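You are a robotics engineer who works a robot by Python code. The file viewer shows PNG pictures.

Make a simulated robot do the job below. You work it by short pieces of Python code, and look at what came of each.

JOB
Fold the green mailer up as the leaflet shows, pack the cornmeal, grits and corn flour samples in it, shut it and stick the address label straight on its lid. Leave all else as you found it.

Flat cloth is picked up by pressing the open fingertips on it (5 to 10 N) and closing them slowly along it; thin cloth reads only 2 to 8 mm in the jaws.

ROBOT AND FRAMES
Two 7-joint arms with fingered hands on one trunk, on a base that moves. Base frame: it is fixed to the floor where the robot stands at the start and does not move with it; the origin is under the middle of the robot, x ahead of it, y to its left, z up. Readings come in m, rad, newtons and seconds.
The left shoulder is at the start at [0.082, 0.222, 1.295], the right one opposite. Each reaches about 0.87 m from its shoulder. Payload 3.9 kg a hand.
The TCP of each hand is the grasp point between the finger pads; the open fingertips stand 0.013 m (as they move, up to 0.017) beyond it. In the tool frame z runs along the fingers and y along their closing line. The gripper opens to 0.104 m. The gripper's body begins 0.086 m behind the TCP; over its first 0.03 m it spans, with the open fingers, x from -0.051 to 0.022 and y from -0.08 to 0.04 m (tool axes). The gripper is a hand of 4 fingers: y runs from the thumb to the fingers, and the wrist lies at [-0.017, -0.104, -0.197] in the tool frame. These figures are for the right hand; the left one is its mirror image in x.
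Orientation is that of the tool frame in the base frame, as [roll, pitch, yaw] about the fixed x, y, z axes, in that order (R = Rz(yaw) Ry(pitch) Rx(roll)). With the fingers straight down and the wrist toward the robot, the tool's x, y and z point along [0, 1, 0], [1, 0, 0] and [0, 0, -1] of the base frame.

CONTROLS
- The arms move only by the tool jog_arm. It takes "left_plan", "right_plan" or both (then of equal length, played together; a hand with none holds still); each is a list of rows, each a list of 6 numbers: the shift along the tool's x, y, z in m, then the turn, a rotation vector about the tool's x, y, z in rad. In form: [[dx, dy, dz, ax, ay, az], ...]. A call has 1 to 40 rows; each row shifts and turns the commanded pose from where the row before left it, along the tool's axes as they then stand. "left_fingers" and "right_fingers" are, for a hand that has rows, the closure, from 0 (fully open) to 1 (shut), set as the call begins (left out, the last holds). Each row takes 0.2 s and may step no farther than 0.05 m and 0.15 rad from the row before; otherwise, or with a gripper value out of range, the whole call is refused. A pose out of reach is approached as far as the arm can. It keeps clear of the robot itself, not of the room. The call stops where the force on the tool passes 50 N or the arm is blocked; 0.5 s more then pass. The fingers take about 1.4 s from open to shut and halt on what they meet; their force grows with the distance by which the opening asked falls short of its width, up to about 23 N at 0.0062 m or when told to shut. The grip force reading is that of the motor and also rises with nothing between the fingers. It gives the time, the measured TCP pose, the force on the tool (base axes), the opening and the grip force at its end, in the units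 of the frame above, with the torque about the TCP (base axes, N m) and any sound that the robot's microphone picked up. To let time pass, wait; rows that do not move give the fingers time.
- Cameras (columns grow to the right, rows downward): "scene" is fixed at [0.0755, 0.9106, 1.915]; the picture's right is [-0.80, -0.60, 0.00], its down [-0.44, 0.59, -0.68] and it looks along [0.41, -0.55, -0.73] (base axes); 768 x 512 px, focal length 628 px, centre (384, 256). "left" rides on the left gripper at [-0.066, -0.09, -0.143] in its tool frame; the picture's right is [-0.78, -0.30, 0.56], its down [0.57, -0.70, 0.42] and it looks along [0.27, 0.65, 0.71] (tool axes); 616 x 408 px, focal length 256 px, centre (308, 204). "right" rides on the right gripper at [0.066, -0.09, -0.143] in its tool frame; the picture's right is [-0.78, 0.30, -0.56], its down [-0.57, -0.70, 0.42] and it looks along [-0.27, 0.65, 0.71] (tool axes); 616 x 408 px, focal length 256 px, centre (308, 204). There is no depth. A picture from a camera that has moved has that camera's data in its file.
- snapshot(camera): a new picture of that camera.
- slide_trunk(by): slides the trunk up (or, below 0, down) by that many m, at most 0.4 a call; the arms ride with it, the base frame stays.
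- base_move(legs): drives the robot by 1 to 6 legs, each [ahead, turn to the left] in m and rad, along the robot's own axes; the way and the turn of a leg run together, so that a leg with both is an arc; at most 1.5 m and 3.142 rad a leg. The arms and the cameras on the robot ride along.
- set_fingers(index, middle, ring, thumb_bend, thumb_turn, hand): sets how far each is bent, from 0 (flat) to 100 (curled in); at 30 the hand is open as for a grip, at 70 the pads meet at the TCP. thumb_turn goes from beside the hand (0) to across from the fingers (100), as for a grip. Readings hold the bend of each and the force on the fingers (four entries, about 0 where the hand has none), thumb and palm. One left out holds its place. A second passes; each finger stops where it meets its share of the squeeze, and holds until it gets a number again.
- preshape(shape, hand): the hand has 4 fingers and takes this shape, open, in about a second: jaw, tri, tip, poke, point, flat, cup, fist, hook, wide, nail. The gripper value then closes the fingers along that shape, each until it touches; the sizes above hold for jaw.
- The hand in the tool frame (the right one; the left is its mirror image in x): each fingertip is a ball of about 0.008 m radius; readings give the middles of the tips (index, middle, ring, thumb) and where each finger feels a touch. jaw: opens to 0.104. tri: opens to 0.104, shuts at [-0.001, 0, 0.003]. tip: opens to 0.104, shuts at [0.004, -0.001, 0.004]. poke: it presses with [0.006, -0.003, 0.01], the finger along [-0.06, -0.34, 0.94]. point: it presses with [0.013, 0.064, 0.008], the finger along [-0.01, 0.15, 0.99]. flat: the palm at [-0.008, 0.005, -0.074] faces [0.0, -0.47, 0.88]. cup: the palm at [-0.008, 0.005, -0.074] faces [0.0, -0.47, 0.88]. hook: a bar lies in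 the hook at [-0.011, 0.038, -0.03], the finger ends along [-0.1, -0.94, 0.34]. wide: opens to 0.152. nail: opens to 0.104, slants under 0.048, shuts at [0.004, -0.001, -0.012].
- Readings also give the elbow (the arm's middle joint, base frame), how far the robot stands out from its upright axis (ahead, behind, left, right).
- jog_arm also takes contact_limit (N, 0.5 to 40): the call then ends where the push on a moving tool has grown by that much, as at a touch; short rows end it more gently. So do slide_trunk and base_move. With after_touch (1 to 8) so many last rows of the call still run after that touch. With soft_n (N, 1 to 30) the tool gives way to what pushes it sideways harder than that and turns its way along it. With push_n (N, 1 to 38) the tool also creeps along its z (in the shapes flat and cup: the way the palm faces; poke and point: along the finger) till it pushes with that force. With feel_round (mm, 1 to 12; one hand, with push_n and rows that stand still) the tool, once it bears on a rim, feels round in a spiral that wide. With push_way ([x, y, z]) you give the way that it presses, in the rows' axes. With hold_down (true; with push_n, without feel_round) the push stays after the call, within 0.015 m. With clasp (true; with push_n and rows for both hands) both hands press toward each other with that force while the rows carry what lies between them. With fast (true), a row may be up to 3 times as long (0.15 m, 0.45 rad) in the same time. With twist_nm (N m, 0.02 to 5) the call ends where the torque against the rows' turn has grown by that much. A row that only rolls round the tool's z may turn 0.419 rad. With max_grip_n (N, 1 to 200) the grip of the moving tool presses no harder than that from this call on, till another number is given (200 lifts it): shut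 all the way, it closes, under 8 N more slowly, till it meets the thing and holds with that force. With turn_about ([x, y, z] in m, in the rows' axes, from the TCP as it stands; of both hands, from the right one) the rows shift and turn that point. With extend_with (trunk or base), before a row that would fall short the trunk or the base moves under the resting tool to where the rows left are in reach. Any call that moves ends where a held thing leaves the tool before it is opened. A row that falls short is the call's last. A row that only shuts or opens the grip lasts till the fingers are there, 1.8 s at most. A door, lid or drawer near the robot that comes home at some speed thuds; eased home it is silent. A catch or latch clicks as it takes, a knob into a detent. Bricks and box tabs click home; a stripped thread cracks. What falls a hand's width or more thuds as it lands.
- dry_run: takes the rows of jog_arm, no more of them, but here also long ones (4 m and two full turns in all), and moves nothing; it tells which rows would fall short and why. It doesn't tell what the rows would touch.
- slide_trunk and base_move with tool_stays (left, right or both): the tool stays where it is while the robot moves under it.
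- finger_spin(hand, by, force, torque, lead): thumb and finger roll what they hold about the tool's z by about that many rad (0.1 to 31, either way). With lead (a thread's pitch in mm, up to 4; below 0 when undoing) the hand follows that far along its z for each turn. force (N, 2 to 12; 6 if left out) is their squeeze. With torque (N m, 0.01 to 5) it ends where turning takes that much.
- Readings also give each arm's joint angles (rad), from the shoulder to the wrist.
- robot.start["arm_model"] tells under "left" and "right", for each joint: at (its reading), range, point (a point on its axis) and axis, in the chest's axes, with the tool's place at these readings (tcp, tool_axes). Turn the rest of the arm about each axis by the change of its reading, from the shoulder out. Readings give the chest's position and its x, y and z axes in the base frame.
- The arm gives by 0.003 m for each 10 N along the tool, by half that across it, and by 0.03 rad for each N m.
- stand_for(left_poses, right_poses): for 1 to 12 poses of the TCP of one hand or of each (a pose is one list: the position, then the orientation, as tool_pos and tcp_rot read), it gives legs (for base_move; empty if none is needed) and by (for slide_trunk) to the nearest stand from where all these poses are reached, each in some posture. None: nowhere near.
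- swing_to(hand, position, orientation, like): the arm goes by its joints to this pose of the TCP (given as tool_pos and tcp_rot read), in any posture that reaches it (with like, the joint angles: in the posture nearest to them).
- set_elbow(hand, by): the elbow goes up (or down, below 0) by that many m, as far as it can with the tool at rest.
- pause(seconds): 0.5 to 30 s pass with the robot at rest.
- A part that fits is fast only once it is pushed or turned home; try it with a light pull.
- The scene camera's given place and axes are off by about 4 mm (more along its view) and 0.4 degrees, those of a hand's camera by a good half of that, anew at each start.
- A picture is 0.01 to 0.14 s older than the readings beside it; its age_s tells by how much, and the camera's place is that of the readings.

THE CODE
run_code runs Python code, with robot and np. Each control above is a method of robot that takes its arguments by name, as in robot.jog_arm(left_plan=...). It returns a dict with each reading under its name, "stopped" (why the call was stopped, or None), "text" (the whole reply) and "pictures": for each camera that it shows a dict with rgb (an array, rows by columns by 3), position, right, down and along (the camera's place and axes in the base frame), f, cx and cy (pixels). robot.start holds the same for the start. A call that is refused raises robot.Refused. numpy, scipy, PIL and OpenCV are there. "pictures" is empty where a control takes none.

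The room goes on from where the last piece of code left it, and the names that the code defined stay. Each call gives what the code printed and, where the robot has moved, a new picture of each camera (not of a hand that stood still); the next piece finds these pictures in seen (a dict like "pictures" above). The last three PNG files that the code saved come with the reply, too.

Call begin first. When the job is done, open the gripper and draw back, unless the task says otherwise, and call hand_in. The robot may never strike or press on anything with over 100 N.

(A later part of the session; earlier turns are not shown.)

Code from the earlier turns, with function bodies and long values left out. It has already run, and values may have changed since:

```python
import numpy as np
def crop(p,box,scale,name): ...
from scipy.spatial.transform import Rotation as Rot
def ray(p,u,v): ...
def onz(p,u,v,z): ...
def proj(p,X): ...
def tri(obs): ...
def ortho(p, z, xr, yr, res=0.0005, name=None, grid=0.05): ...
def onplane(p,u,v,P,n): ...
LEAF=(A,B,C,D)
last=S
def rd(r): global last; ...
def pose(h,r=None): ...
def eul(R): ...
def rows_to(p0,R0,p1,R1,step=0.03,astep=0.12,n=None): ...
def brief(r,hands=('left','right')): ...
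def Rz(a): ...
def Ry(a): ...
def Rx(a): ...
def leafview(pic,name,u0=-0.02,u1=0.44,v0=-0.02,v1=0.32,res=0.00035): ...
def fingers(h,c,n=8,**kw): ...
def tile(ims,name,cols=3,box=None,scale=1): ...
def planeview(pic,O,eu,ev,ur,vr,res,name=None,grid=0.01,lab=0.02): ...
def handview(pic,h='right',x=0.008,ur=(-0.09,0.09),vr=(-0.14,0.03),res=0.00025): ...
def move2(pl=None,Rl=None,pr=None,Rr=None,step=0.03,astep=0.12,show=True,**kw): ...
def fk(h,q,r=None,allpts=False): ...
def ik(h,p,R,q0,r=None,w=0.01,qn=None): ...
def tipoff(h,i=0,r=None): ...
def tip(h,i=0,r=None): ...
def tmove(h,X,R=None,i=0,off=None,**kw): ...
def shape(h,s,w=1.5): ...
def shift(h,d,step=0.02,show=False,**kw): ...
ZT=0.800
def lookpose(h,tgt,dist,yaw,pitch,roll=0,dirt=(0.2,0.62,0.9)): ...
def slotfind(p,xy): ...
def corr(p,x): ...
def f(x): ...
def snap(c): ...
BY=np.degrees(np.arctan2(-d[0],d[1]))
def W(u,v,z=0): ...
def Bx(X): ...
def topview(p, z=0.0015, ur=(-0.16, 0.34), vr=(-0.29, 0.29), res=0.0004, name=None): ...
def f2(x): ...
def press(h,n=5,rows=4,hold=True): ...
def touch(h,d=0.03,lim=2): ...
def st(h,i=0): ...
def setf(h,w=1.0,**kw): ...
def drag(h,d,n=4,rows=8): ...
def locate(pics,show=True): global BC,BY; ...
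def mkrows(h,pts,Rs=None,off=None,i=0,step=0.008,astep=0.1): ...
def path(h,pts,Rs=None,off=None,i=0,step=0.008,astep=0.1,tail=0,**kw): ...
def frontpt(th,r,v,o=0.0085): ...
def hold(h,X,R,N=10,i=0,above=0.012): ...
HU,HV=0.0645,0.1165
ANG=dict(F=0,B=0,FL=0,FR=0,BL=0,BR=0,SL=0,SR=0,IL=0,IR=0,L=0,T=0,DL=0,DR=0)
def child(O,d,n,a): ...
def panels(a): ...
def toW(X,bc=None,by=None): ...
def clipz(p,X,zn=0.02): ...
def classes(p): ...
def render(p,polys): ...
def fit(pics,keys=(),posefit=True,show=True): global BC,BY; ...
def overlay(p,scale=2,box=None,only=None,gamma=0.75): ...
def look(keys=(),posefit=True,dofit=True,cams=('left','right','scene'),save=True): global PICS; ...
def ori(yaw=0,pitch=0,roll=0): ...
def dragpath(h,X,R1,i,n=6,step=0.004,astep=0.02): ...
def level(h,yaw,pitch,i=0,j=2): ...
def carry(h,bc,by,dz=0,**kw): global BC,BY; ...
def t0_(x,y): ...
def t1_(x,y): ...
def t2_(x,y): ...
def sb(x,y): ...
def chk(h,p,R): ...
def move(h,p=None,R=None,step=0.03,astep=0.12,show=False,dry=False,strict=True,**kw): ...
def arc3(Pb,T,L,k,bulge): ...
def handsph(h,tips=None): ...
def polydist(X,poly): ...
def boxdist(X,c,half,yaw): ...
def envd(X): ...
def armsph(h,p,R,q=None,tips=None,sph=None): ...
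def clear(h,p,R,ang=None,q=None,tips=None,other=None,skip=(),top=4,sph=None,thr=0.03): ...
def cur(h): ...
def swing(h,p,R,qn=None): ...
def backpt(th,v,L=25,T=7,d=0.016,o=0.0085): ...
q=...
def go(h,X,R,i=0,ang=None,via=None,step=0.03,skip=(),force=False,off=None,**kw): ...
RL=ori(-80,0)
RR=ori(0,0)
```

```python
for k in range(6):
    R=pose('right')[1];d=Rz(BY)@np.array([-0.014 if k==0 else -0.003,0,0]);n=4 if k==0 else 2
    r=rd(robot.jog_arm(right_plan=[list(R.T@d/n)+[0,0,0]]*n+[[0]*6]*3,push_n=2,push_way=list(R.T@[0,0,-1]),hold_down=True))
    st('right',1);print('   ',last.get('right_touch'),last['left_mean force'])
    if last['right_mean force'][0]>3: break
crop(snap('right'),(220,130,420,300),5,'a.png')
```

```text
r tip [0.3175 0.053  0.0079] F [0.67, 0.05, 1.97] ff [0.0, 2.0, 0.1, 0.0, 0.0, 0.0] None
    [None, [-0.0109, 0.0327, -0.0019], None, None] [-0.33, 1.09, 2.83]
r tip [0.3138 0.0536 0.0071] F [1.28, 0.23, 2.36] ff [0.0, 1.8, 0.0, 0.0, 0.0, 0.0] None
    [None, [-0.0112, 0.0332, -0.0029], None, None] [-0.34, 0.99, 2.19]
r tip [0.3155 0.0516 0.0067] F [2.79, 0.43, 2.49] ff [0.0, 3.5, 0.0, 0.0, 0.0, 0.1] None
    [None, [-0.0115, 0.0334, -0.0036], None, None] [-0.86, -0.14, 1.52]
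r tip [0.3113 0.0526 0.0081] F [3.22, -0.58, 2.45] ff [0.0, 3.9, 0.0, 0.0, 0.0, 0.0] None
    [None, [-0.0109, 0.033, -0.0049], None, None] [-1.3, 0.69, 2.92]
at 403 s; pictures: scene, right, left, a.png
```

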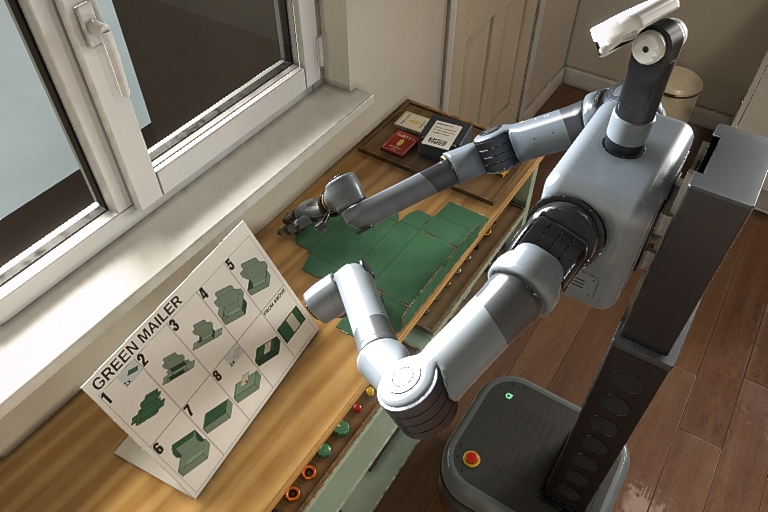

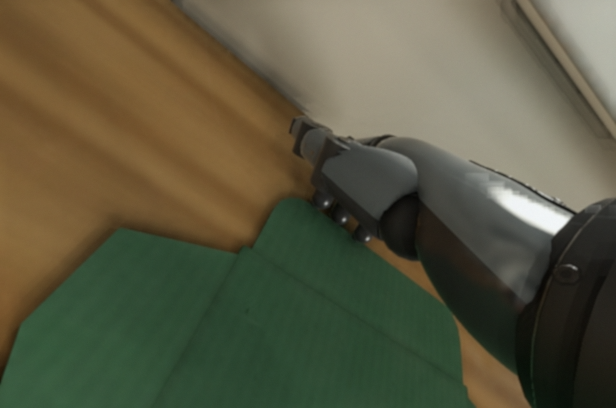

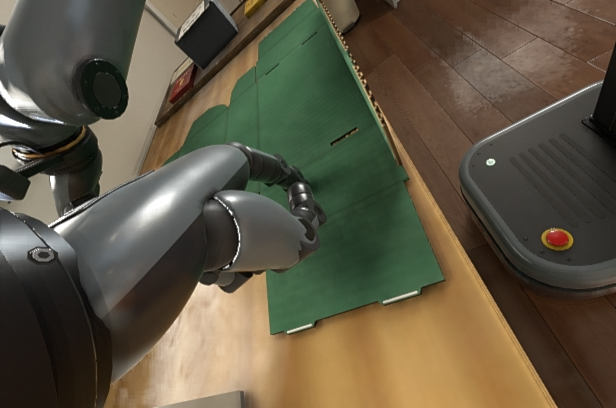

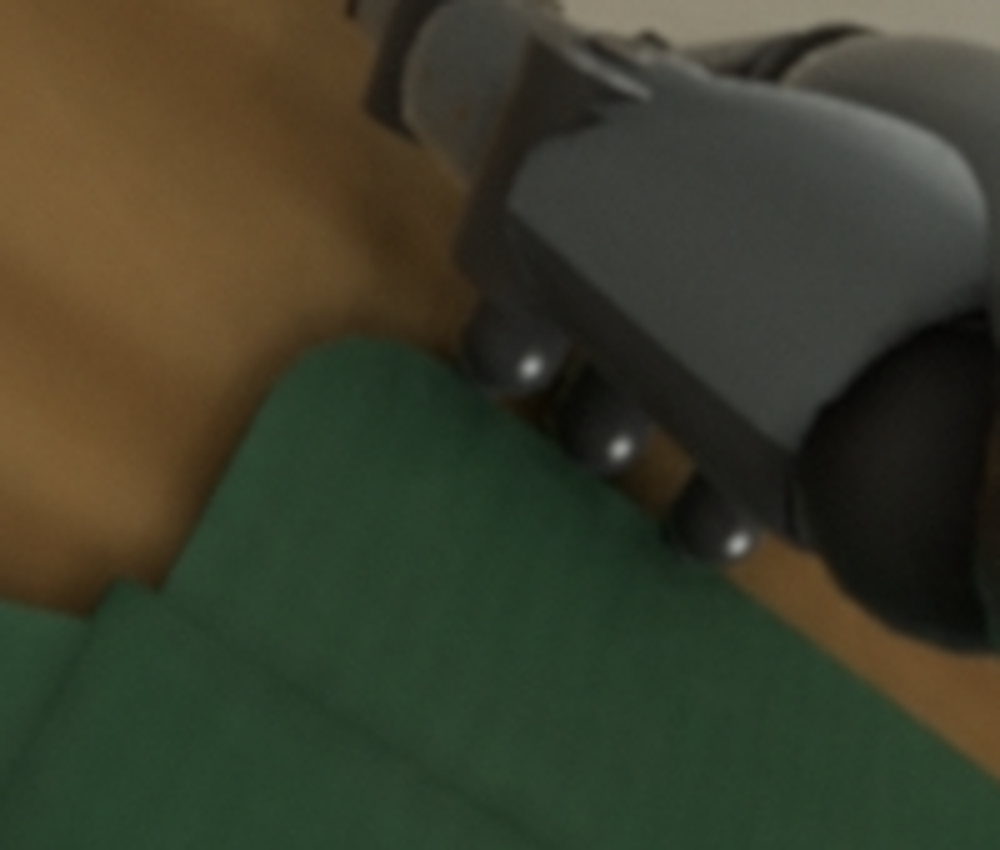

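```python
press('left',10,rows=6);st('left')
t=Bx(tip('right',1))
path('right',[W(t[0]-0.002,t[1],t[2]+0.003)],i=1,step=0.001,tail=3);st('right',1);print(last.get('right_touch'));st('left')
path('right',[W(t[0]-0.003,t[1],t[2]+0.012)],i=1,step=0.002,tail=3);st('right',1);print(last.get('right_touch'));st('left')
crop(snap('right'),(220,130,420,300),5,'a.png')
```

```text
l tip [0.0107 0.1449 0.0074] F [-2.36, 2.79, 7.65] ff [9.2, 0.0, 0.0, 0.0, 0.1, 0.0] None
r tip [0.3095 0.0508 0.0108] F [5.86, -0.66, -0.26] ff [0.0, 6.5, 0.0, 0.1, 0.0, 0.0] None
[None, [-0.0106, 0.0351, -0.0026], None, None]
l tip [0.0095 0.1438 0.0079] F [-3.31, 2.71, 9.96] ff [10.8, 0.0, 0.0, 0.1, 0.0, 0.0] None
r tip [0.3069 0.0523 0.021 ] F [7.76, -2.52, -0.01] ff [0.0, 7.6, 0.0, 0.0, 0.0, 0.0] None
[None, [-0.0107, 0.033, -0.0029], None, None]
l tip [0.009  0.1436 0.0077] F [-3.89, 3.17, 10.45] ff [10.6, 0.0, 0.0, 0.0, 0.0, 0.1] None
at 409 s; pictures: scene, right, a.png
```

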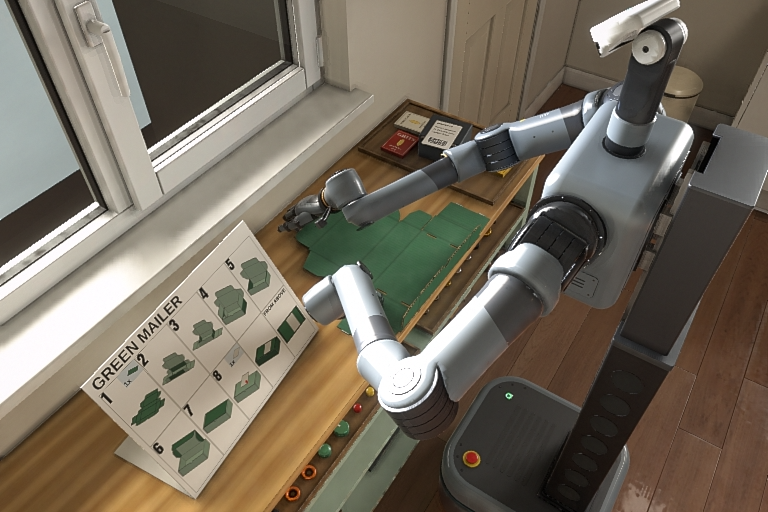

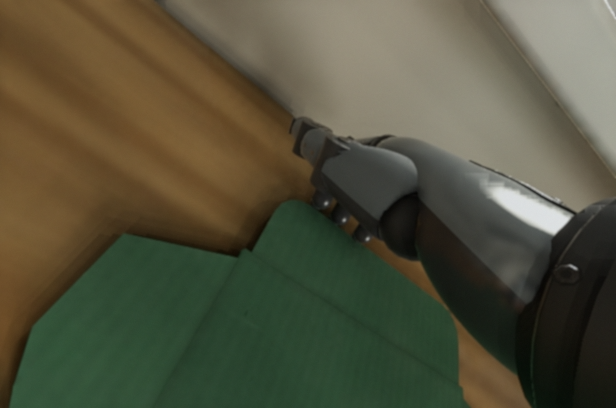

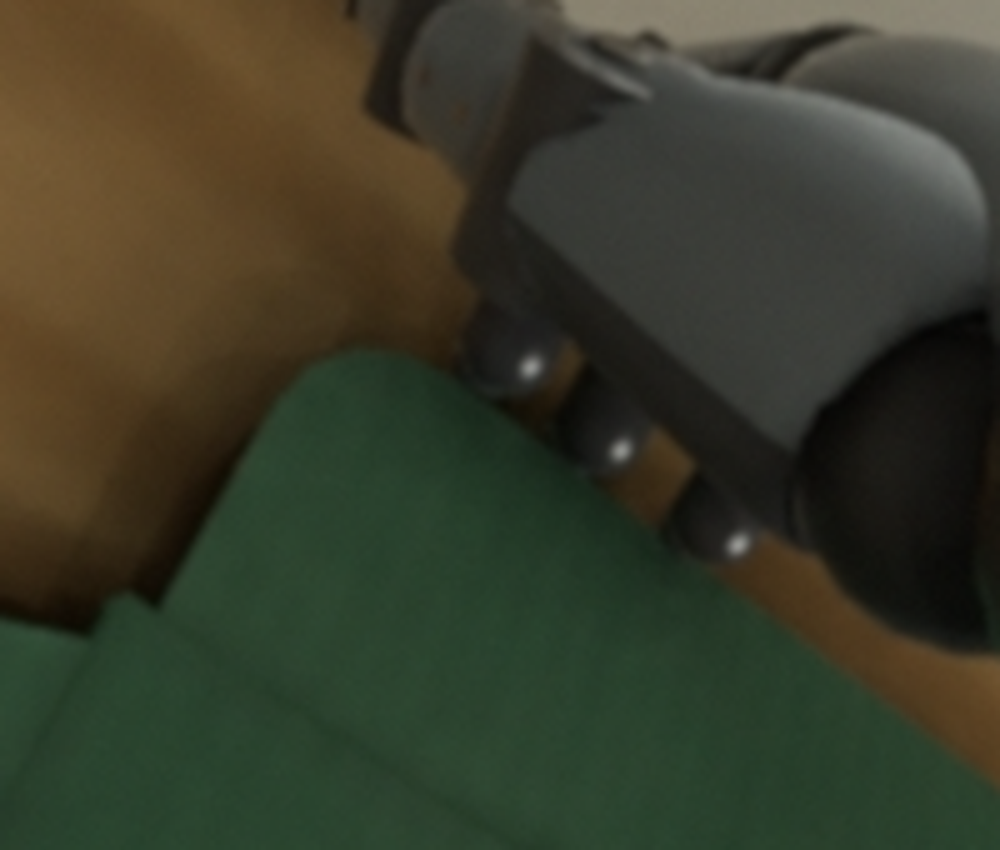

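```python
def polar(h,i,hu=HU):
    t=Bx(tip(h,i));return np.hypot(t[0]-hu,t[2]),np.degrees(np.arctan2(t[2],t[0]-hu)),t[1]
def arcpush(da,P=2,n=8):
    r_,a,v=polar('right',1);R=pose('right')[1]
    pts=[W(HU+r_*np.cos(np.radians(b)),v,r_*np.sin(np.radians(b))) for b in np.linspace(a,a+da,n+1)[1:]]
    rows=mkrows('right',pts,i=1,step=0.05)+[[0]*6]*2
    am=np.radians(a+da/2);way=R.T@Rz(BY)@np.array([-np.cos(am),0,-np.sin(am)])
    rd(robot.jog_arm(right_plan=rows,push_n=P,push_way=list(way)))
    r_,a,v=polar('right',1);F=Rz(BY).T@np.array(last['right_mean force']);am=np.radians(a)
    print('r %.4f a %.1f Frad %.1f Ftan %.1f'%(r_,a,F[0]*np.cos(am)+F[2]*np.sin(am),-F[0]*np.sin(am)+F[2]*np.cos(am)),last['right_finger forces'][:3],last.get('right_touch',[0,0])[1],last['left_mean force'],last['stopped'])
    return last['right_finger forces'][1]>0.4
for k in range(4):
    if not arcpush(6,P=2.5 if k==0 else 2): break
ANG.update(B=15,L=15,T=4);look(['B','L'])
```

```text
r 0.2454 a 11.0 Frad -0.1 Ftan 0.1 [0.1, 0.0, 0.1] 0 [-2.01, 0.66, 9.14] None
BC [0.602 0.059 0.8  ] BY 2.10 moved [-6.9  1.9] {'B': -8.0, 'L': 12.0}
at 411 s; pictures: scene, right, left, ov.png
```

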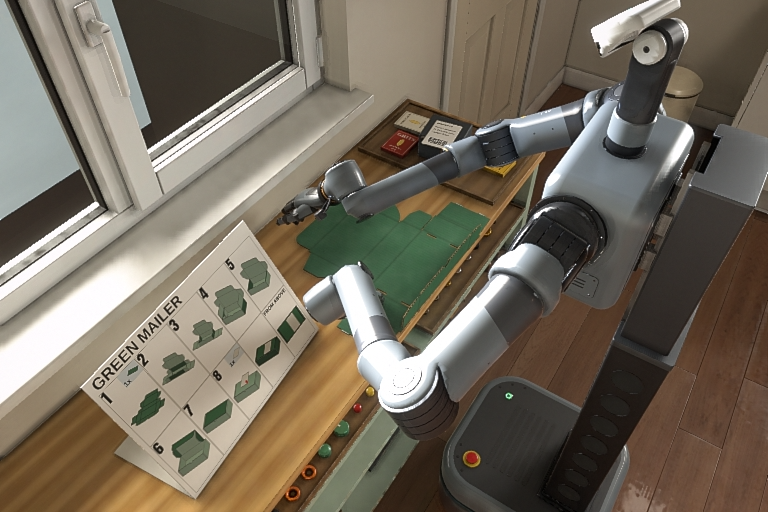

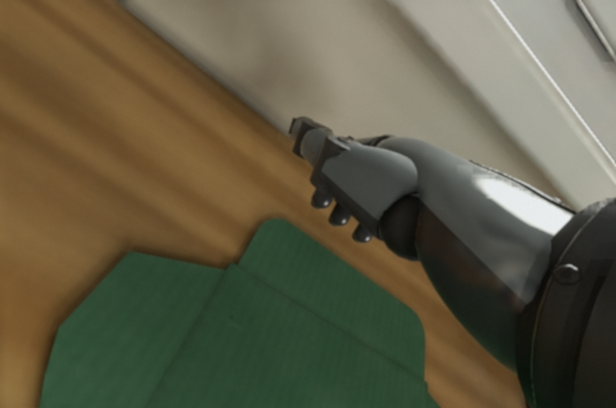

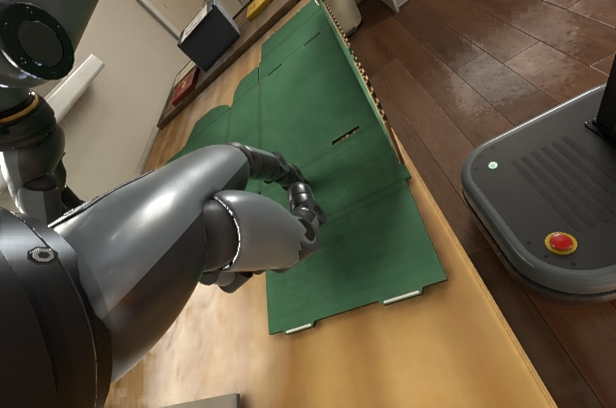

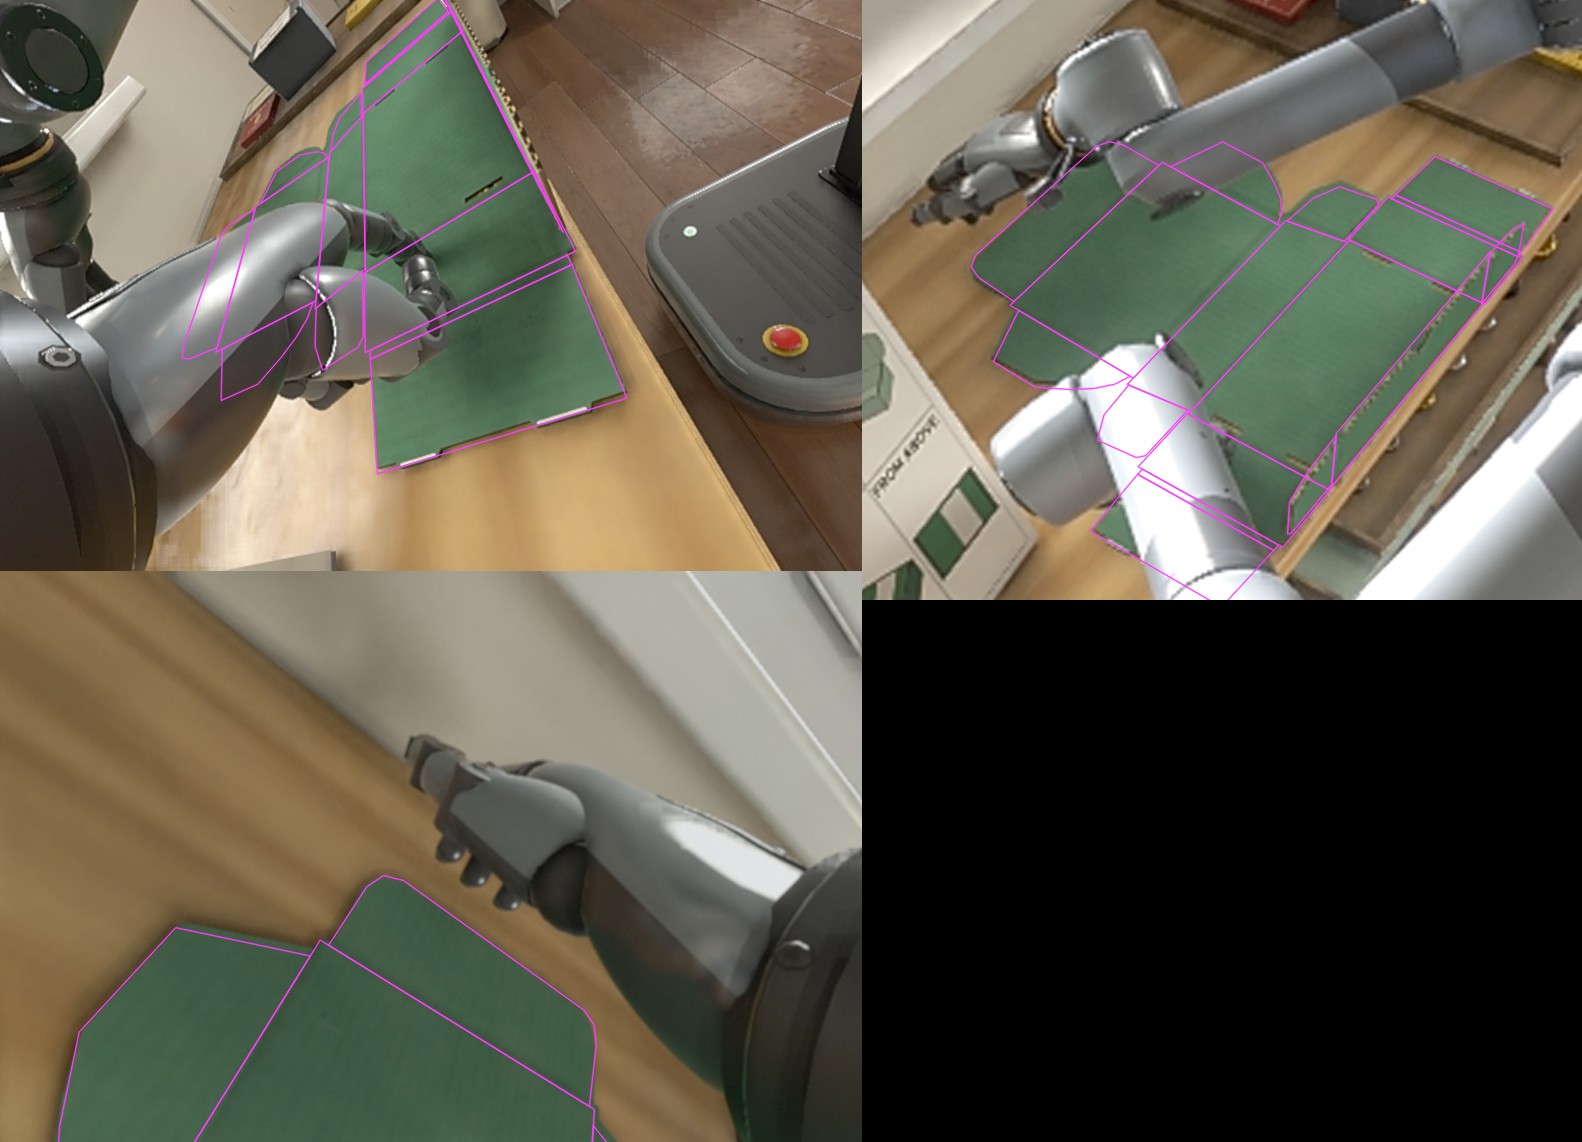

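```python
ANG.update(B=0,L=0,T=0,F=88);look(save=False)
shift('right',[0,0,0.02])
shift('left',[0,0,0.09])
EDGE=np.array([0.533,0.041,ZT]);EY=3.4
def edge_u(v): 
    n=Rz(EY)[:,0]; return float(((EDGE-W(0,v))@n)/(Rz(BY)[:,0]@n))
print(edge_u(0),edge_u(0.2),edge_u(-0.2))
for yaw,ro in ((-90,0),(-100,0),(-90,-12),(-90,12),(-75,-15)):
    R=ori(yaw,20,ro);p=W(-0.053,0.0,0.012)-R@tipoff('left');q,e1,e2=ik('left',p,R,last['left_joint angles'])
    print(yaw,ro,np.round(q,2),round(e1,3),clear('left',p,R,q=q,skip=('idxT','idx3'),other=cur('right')))
```

```text
BC [0.602  0.0585 0.8   ] BY 2.10 moved [-0.  -0.5] {}
-0.06993441012950913 -0.07447304504638066 -0.06539577521263758
-90 0 [ 0.52  0.95 -1.04  2.34  0.97 -1.34 -0.26] 0.0 F-th2:-3 floor-idx2:16 table-idx2:18
-100 0 [ 0.59  0.93 -1.07  2.29  1.07 -1.34 -0.43] 0.0 F-thT:2 floor-idx2:16 table-idx2:18
-90 -12 [ 0.62  0.93 -1.04  2.22  1.24 -1.35 -0.24] 0.0 F-th2:3 floor-idx2:16 table-idx2:18
-90 12 [ 0.4   0.95 -1.06  2.43  0.68 -1.32 -0.31] 0.0 F-th2:-9 floor-idx2:16 table-idx2:18
-75 -15 [ 0.51  0.97 -0.98  2.28  1.18 -1.31  0.02] 0.0 F-th2:-6 floor-idx2:15 table-idx2:17
at 413 s; pictures: scene, right, left
```

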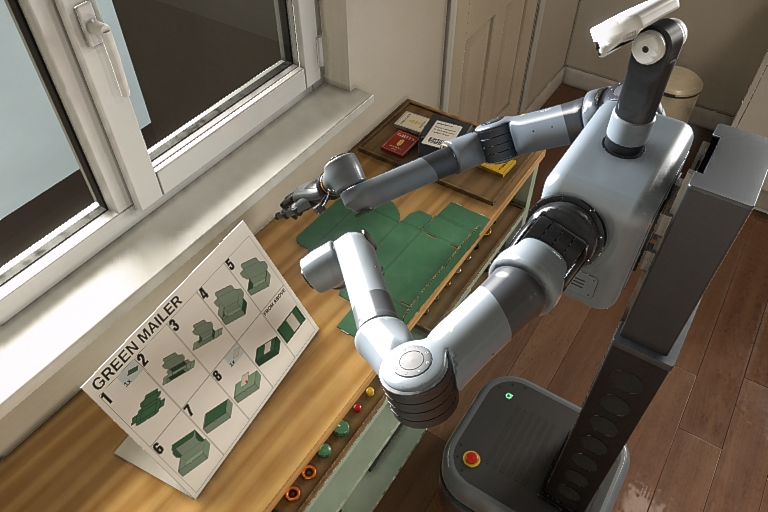

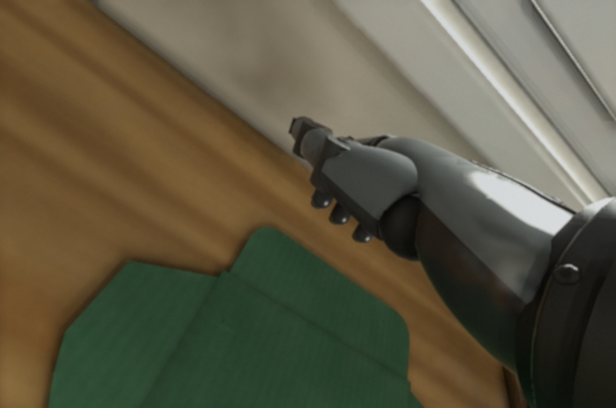

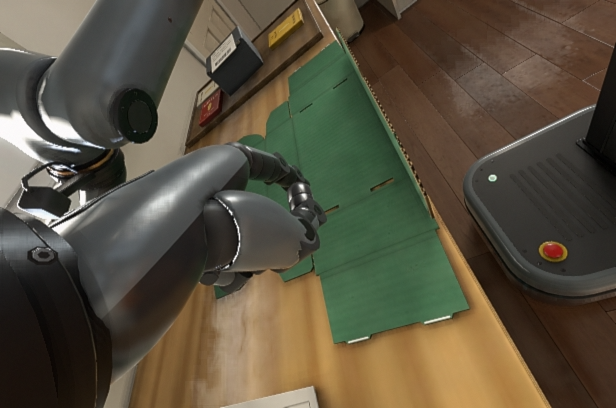

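```python
RL=ori(-100,20,-12)
go('left',W(-0.045,0.0,0.016),RL,via=[W(-0.03,0.02,0.10)],skip=('idxT','idx3'))
path('left',[W(-0.055,0,0.014),W(-0.055-0.036,0.0,0.014)],step=0.004,tail=2);st('left')
BC=W(-0.036,0);look(save=False);print(edge_u(0),edge_u(0.12),edge_u(-0.12));st('left')
for k in range(3):
    shift('left',[0,0,-0.003],step=0.0015);rd(robot.pause(seconds=0.5));st('left')
look(dofit=False)
```

```text
!! left err 0.0122 0.004 None
Traceback (most recent call last):
  File "code46", line 3, in <module>
    go('left',W(-0.045,0.0,0.016),RL,via=[W(-0.03,0.02,0.10)],skip=('idxT','idx3'))
    ~~^^^^^^^^^^^^^^^^^^^^^^^^^^^^^^^^^^^^^^^^^^^^^^^^^^^^^^^^^^^^^^^^^^^^^^^^^^^^^
  File "code41", line 16, in go
    r=move(h,p,R,step=step,**kw)
  File "code38", line 26, in move
    if not dry and not chk(h,p,R) and strict and 'contact_limit' not in kw: raise RuntimeError('move fell short')
                                                                            ^^^^^^^^^^^^^^^^^^^^^^^^^^^^^^^^^^^^^
RuntimeError: move fell short
at 415 s; pictures: scene, left
```

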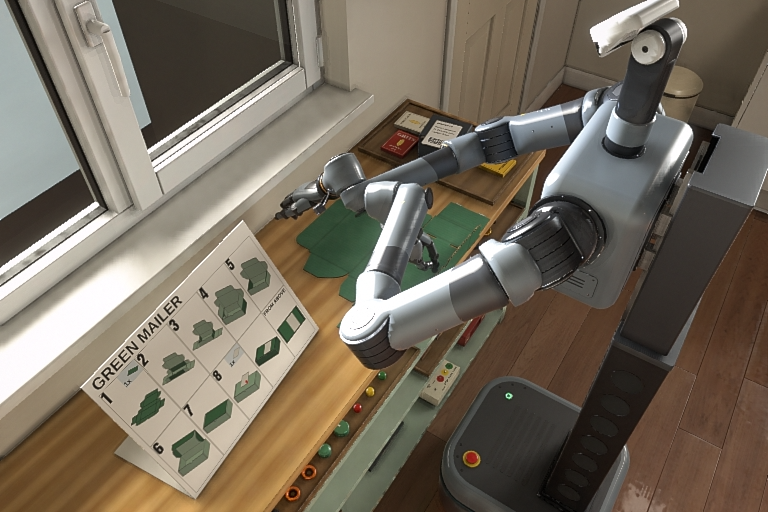

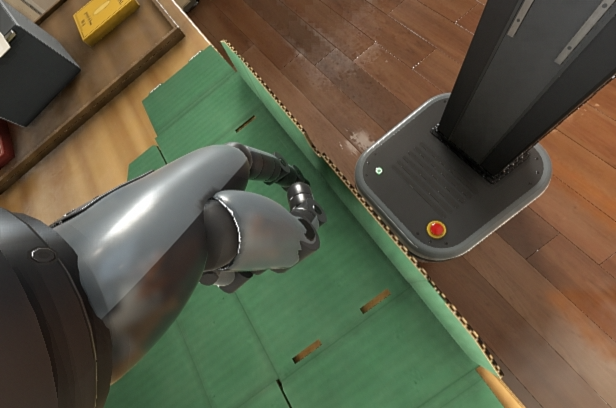

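```python
print(last['text']);st('left');print(clear('left',*pose('left'),q=last['left_joint angles'],other=cur('right'),thr=0.1))
```

```text
t: 415.4
left_tool_pos: [0.5801, 0.1184, 0.847]
left_tcp_rot: [-2.785, 0.198, -0.062]
left_wrist_force: [0.1, -0.3, -0.6]
left_wrist_torque: [0.01, 0.01, -0.01]
left_finger_gap: 0.0
left_finger_force: 0.0
left_shape: point
left_bend: [29.0, 100.0, 100.0, 100.0, 87.0]
left_finger forces: [0.0, 0.0, 0.1, 0.0, 0.0, 0.0]
left_fingertips: [[-0.0132, 0.0631, 0.0006], [0.0115, -0.0069, -0.055], [0.0305, -0.0103, -0.0609], [-0.0191, 0.0299, -0.0266]]
left_joint angles: [0.724, 0.904, -1.052, 2.147, 1.356, -1.405, -0.408]
left_elbow: [0.4442, 0.4387, 1.0864]
left hand out of reach, approached as far as the arm can: row 3 (row 3: the arm would meet the other arm; short by 0.013 m and 0.0 rad)
right_tool_pos: [0.8727, 0.1386, 0.8549]
right_tcp_rot: [3.14, -0.002, 1.619]
right_wrist_force: [0.1, -1.1, -0.9]
right_wrist_torque: [0.03, 0.0, -0.01]
right_finger_gap: 0.0399
right_finger_force: 0.1
right_shape: hook
right_bend: [59.0, 53.0, 57.0, 77.0, 13.0]
right_finger forces: [0.0, 0.0, 0.0, 0.0, 0.1, 0.1]
right_fingertips: [[0.0096, 0.0341, -0.0156], [-0.0113, 0.0368, -0.0108], [-0.033, 0.0326, -0.0153], [0.05, 0.0476, -0.0411]]
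right_joint angles: [1.026, 0.126, -1.115, 1.068, 0.368, -1.187, 1.223]
right_elbow: [0.5532, -0.16, 1.0711]
left joints allow a turn about the tool's z of: [0.0, -1.745]
trunk travel left (down, up): [-0.664, 0.276]
robot x, y, heading: [0.2067, 0.0098, 0.059]
stands out: [0.751, 0.237, 0.48, 0.288]
chest position: [0.2084, 0.0085, 1.2087]
chest axes: [[0.9981, 0.0613, -0.0002], [-0.0613, 0.9981, 0.0], [0.0002, 0.0, 1.0]]
l tip [-0.0428  0.0037  0.0274] F [0.1, -0.3, -0.6] ff [0.0, 0.0, 0.1, 0.0, 0.0, 0.0] None
F-idxT:14 floor-idxT:17 table-idxT:19 other-wrist:25
at 415 s; pictures: none, as the robot has not moved
```

```python
def notes(r=None):
    r=r or last
    for l in r['text'].split('\n'):
        if not any(l.startswith(s) for s in ('t:','left_','right_','trunk travel','robot x','stands out','chest ','left joints allow','right joints allow')): print('   >>',l)
def chk(h,p,R):
    p1,R1=pose(h);e=np.linalg.norm(p1-p);a=np.linalg.norm(Rot.from_matrix(R1@R.T).as_rotvec())
    if last['stopped'] or e>0.006 or a>0.04: print('!!',h,'err %.4f %.3f'%(e,a));notes(); return False
    return True
_path=path
def path(*a,**k):
    r=_path(*a,**k);notes();return r
_cur=cur
def cur(h):
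    X,r_,l_=_cur(h); return X,r_+np.array([0.027 if l in('fore','elbow','upper','wrist') else 0.008 for l in l_]),l_
go('right',W(0.30,-0.05,0.05),ori(5,0),i=1,force=True)
go('left',W(-0.045,0.0,0.016),RL,skip=('idxT','idx3'))
path('left',[W(-0.055,0,0.014),W(-0.055-0.036,0.0,0.014)],step=0.004,tail=2);st('left')
BC=W(-0.036,0);look(save=False);print(edge_u(0),edge_u(0.12),edge_u(-0.12));st('left')
for k in range(3):
    shift('left',[0,0,-0.003],step=0.0015);rd(robot.pause(seconds=0.5));st('left')
look(dofit=False)
```

```text
l tip [-0.0913  0.0018  0.0125] F [-0.07, 0.0, -0.01] ff [0.2, 0.0, 0.1, 0.1, 0.1, 0.0] None
BC [0.5675 0.0572 0.8   ] BY 2.10 moved [ 1.5 -0.1] {}
-0.03543215537705846 -0.03815533632718137 -0.03270897442693556
l tip [-0.0568  0.0019  0.0125] F [-0.07, 0.0, -0.01] ff [0.2, 0.0, 0.1, 0.1, 0.1, 0.0] None
l tip [-0.0544  0.0003  0.0105] F [0.2, -0.01, 0.9] ff [0.4, 0.1, 0.0, 0.0, 0.0, 0.0] None
l tip [-0.0555 -0.      0.0101] F [0.63, 0.65, 3.09] ff [2.9, 0.0, 0.0, 0.1, 0.0, 0.1] None
l tip [-0.0569 -0.0005  0.0071] F [0.48, 0.22, 3.3] ff [2.9, 0.1, 0.1, 0.0, 0.1, 0.0] None
at 424 s; pictures: scene, right, left, ov.png
```

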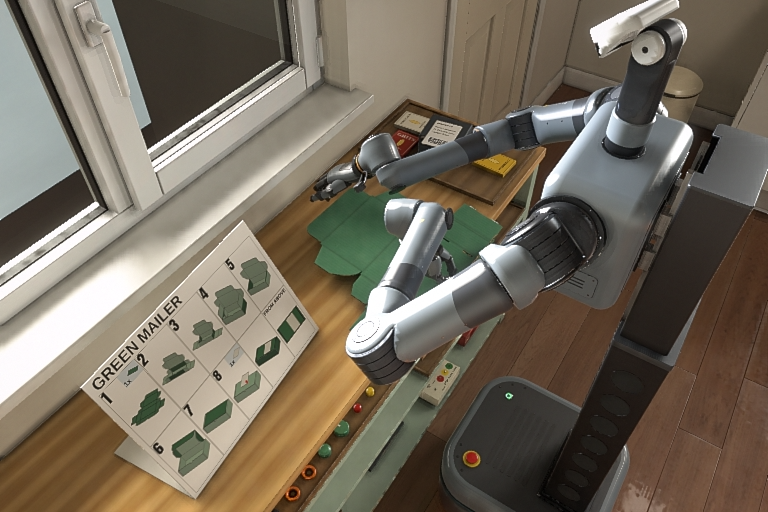

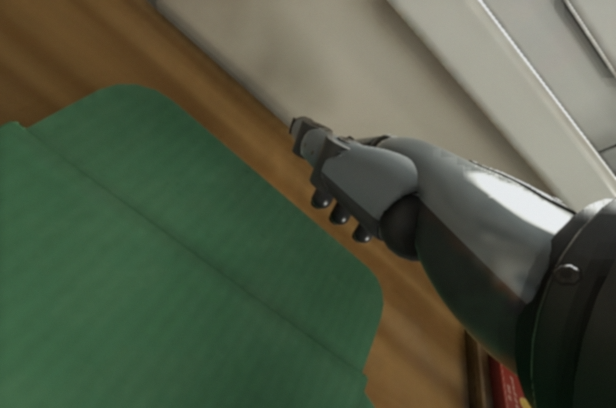

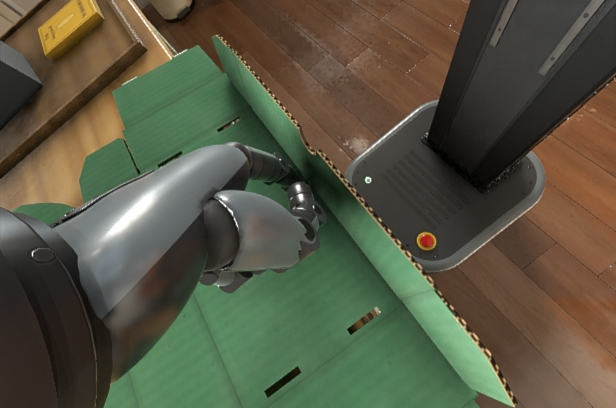

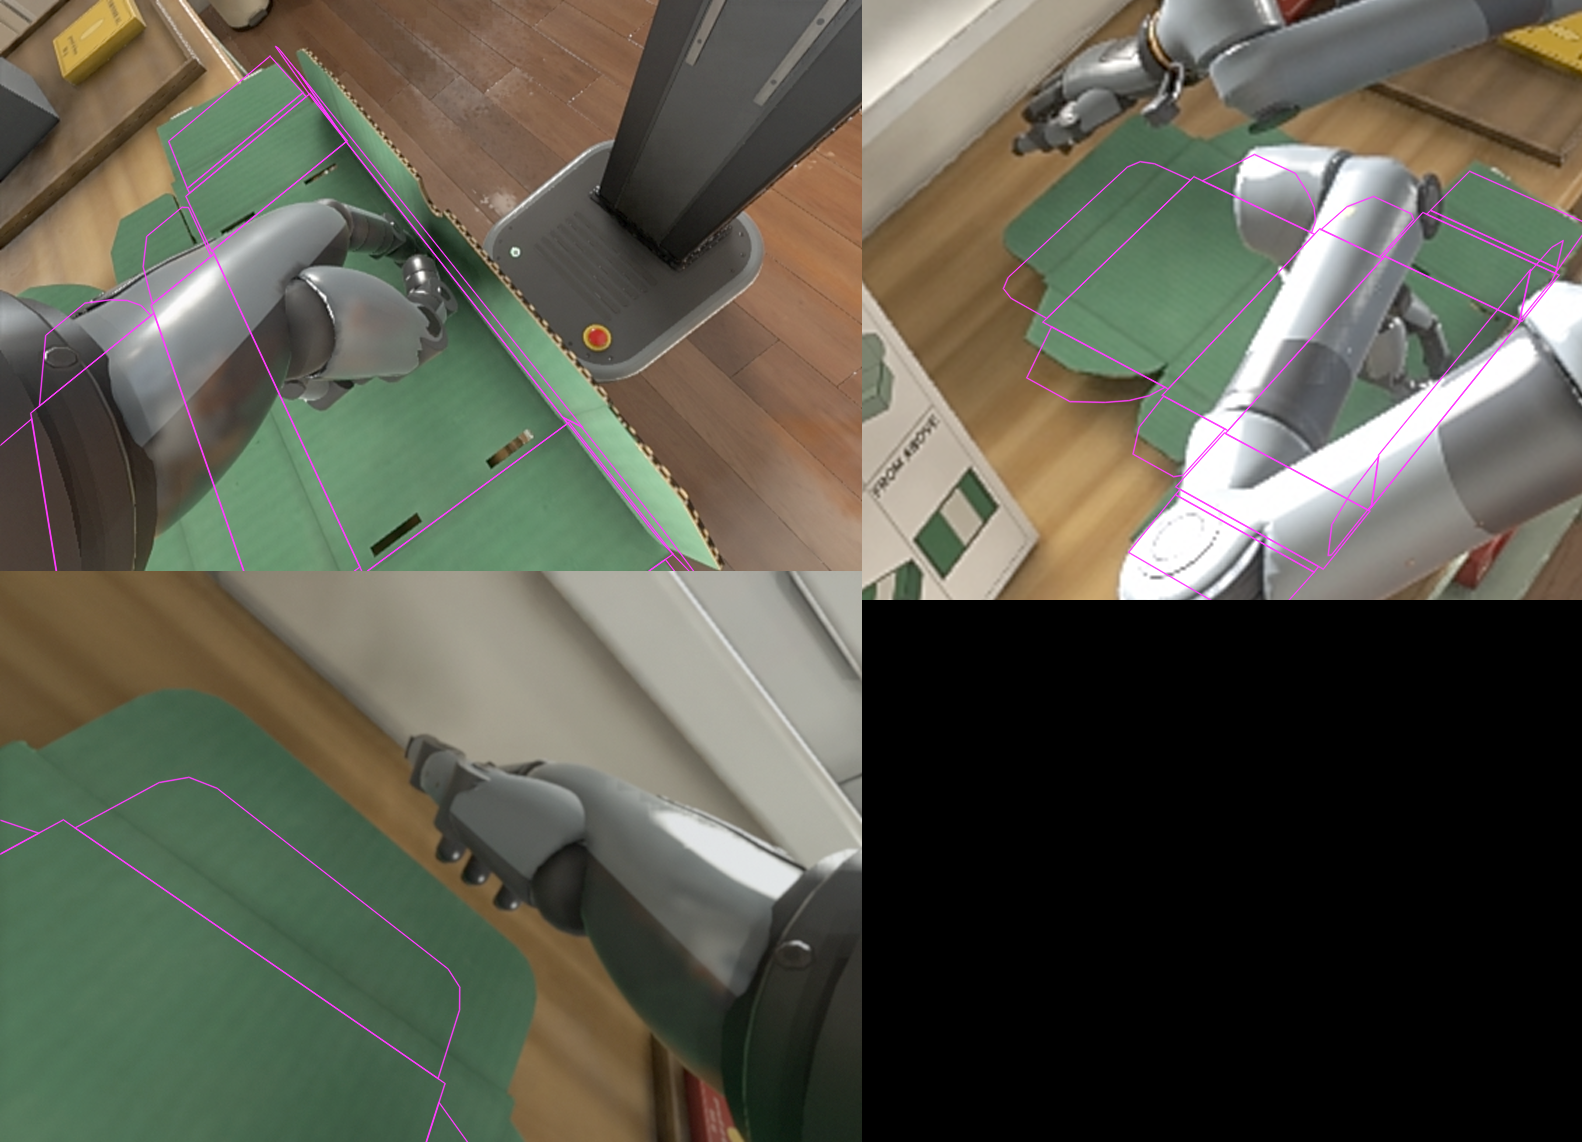

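```python
X,e=tri([(PICS['scene'],321.7,243.3),(PICS['right'],15.7,122)]);print(Bx(X),e)
ze=Bx(X)[2]*1.17;print('edge z',ze)
assert ze>0.031
RR=ori(3,0)
path('right',[W(0.335,-0.04,0.014),W(0.289,-0.04,0.014)],RR,i=1,step=0.01,tail=2);st('right',1)
shift('left',[0,0,0.012],step=0.002);rd(robot.pause(seconds=0.5));st('left');st('right',1)
look(dofit=False)
```

```text
[0.24562327 0.1030755  0.05230886] [array([-0.9, -0.6]), array([-4.3,  4.8])]
edge z 0.06120136352015059
r tip [ 0.2908 -0.041   0.0147] F [2.5, 0.11, 0.28] ff [2.2, 0.0, 0.3, 0.0, 1.4, 0.1] None
l tip [-0.0563  0.0012  0.0159] F [0.16, 0.17, 0.42] ff [0.0, 0.0, 0.1, 0.1, 0.0, 0.1] None
r tip [ 0.2905 -0.0404  0.0143] F [-0.07, -0.04, -0.29] ff [0.3, 0.0, 0.1, 0.0, 0.0, 0.1] None
at 428 s; pictures: scene, right, left, ov.png
```

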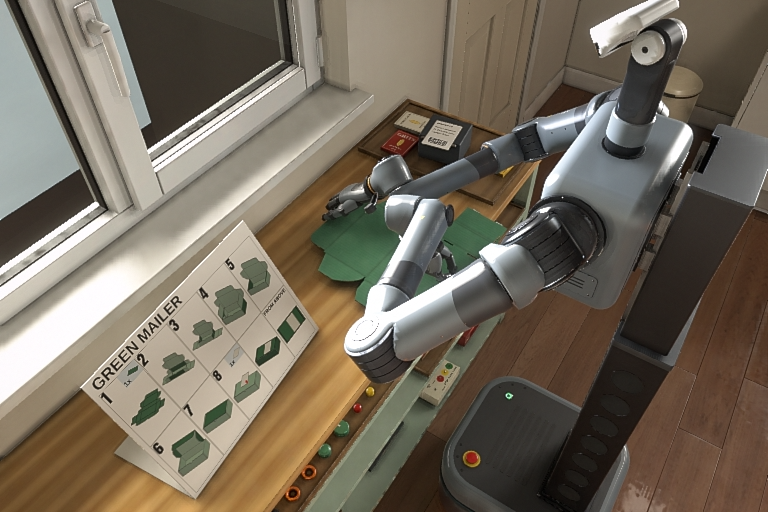

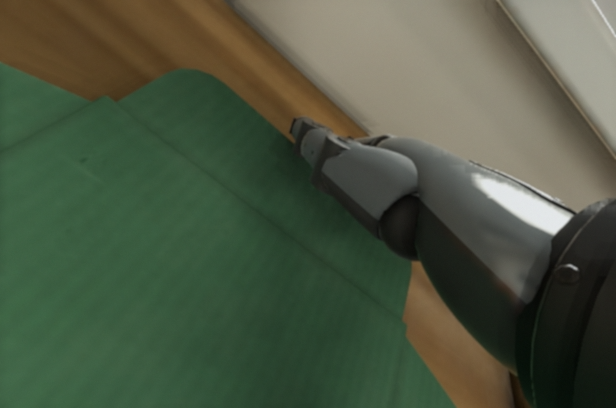

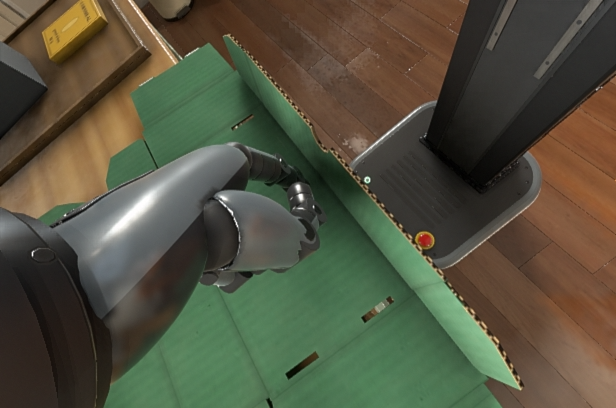

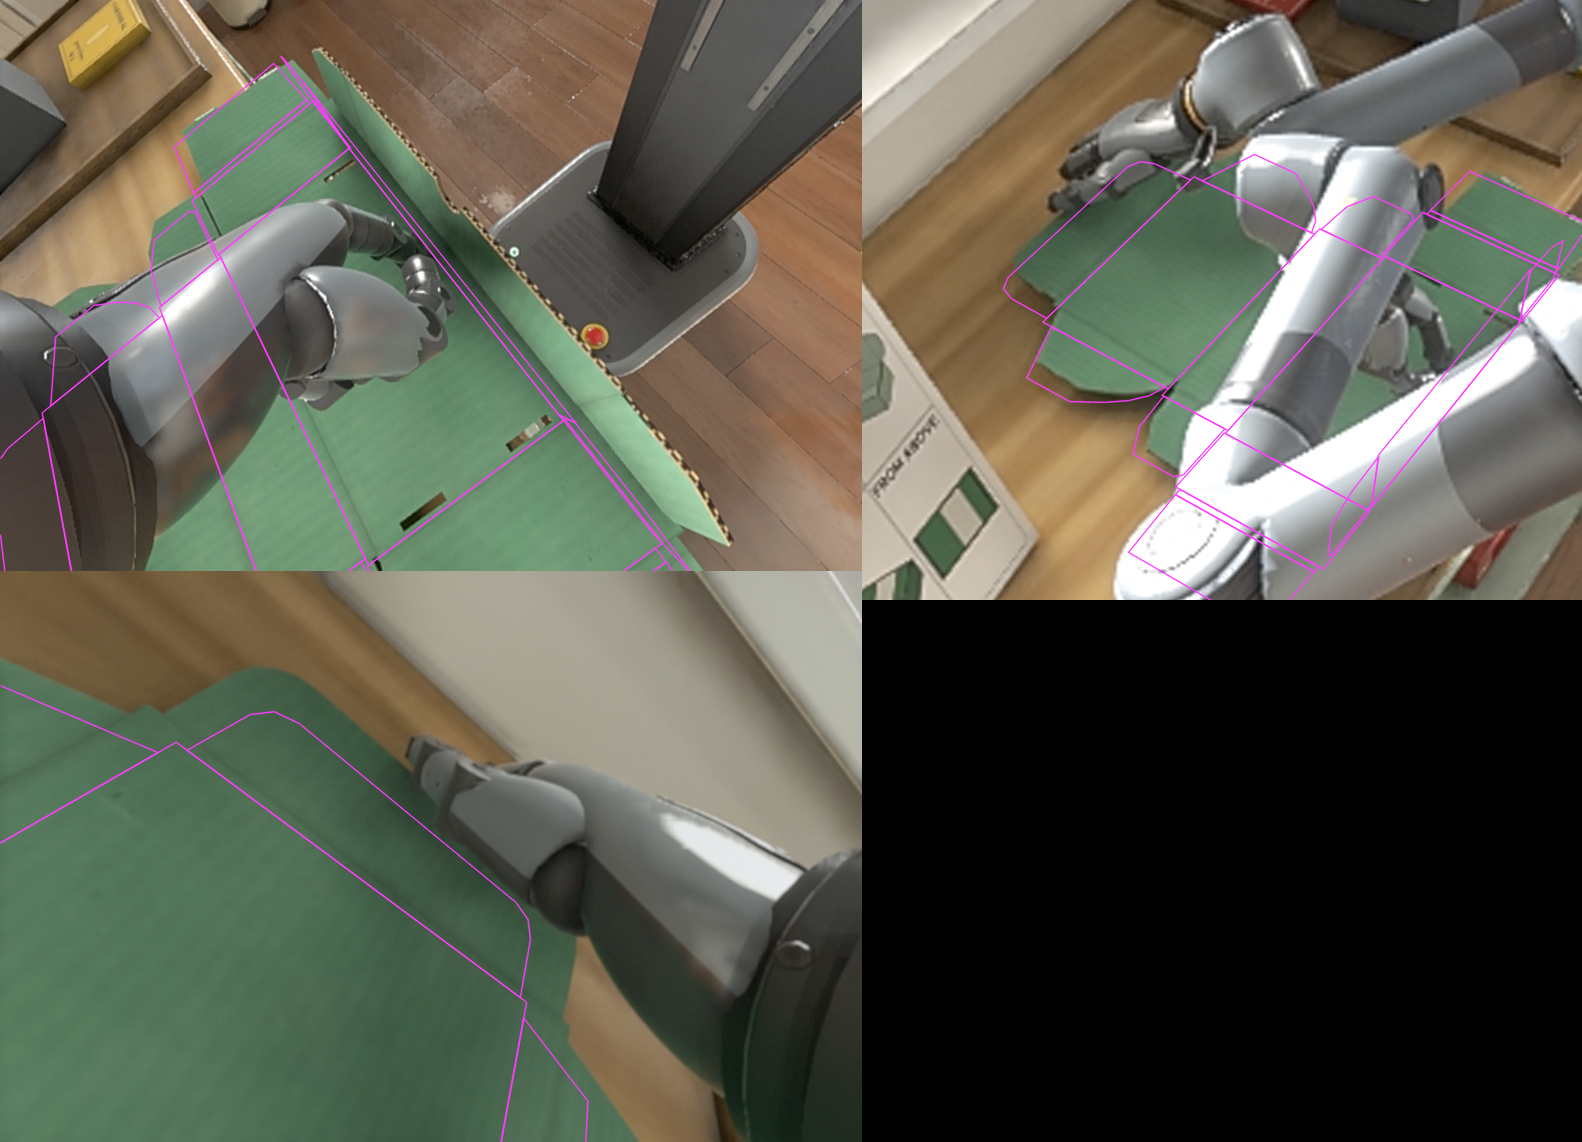

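```python
BC=W(-0.008,0)
ANG.update(B=7,L=0,T=0)
shift('left',[0.005,0,0.09])
for yaw,uu,vv in ((-70,0.03,0.14),(-60,0.035,0.14),(-70,0.03,0.13)):
    R=ori(yaw,0);p=W(uu,vv,0.0105)-R@tipoff('left');q,e1,e2=ik('left',p,R,last['left_joint angles'])
    print(uu,vv,yaw,np.round(q,2),round(e1,3),round(e2,3),[clear('left',p,R,dict(B=b,L=25,T=7),q,skip=('idxT','idx3','idx2'),top=2) for b in (60,80,100,123)])
RL=ori(-70,0)
go('left',W(0.03,0.14,0.04),RL,via=[W(0.02,0.14,0.10)])
def hold(h,X,R,N=10,i=0,above=0.012):
    tmove(h,np.array(X)+[0,0,0.0105+above],R,i=i)
    touch(h);press(h,N,rows=10);st(h,i)
hold('left',W(0.03,0.14,0),RL,11)
look(['B','L']);print(edge_u(0));st('right',1)
```

```text
0.03 0.14 -70 [ 0.27  1.58 -0.9   2.3   1.53 -0.51 -0.63] 0.0 0.0 ['SL-thT:27 IL-th2:27', 'BL-rng1:21 DL-palm:25', 'DL-palm:8 BL-mid1:11', 'BL-idx1:-6 DL-idx1:14']
0.035 0.14 -60 [ 0.14  1.6  -0.87  2.36  1.18 -0.42 -0.23] 0.0 0.0 ['SL-thT:27 ML-th2:27', 'BL-rng1:26 SL-thT:27', 'DL-palm:7 BL-idx1:13', 'BL-idx1:-9 DL-idx1:15']
0.03 0.13 -70 [ 0.26  1.55 -0.9   2.31  1.46 -0.53 -0.57] 0.0 0.0 ['BL-rng1:25 SL-thT:27', 'BL-rng1:14 DL-palm:17', 'DL-palm:0 BL-rng1:7', 'BL-idx1:-7 DL-idx1:7']
l tip [0.0301 0.1395 0.0084] F [-1.13, 2.25, 9.17] ff [10.4, 0.0, 0.0, 0.0, 0.0, 0.0] None
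BC [0.5535 0.0574 0.8   ] BY 1.90 moved [-6.   0.7] {'B': 10.0, 'L': -2.0}
-0.02147266696192753
r tip [ 0.3036 -0.0389  0.0162] F [0.49, 0.06, -0.48] ff [0.6, 0.1, 0.0, 0.1, 0.0, 0.0] None
at 438 s; pictures: scene, left, ov.png
```

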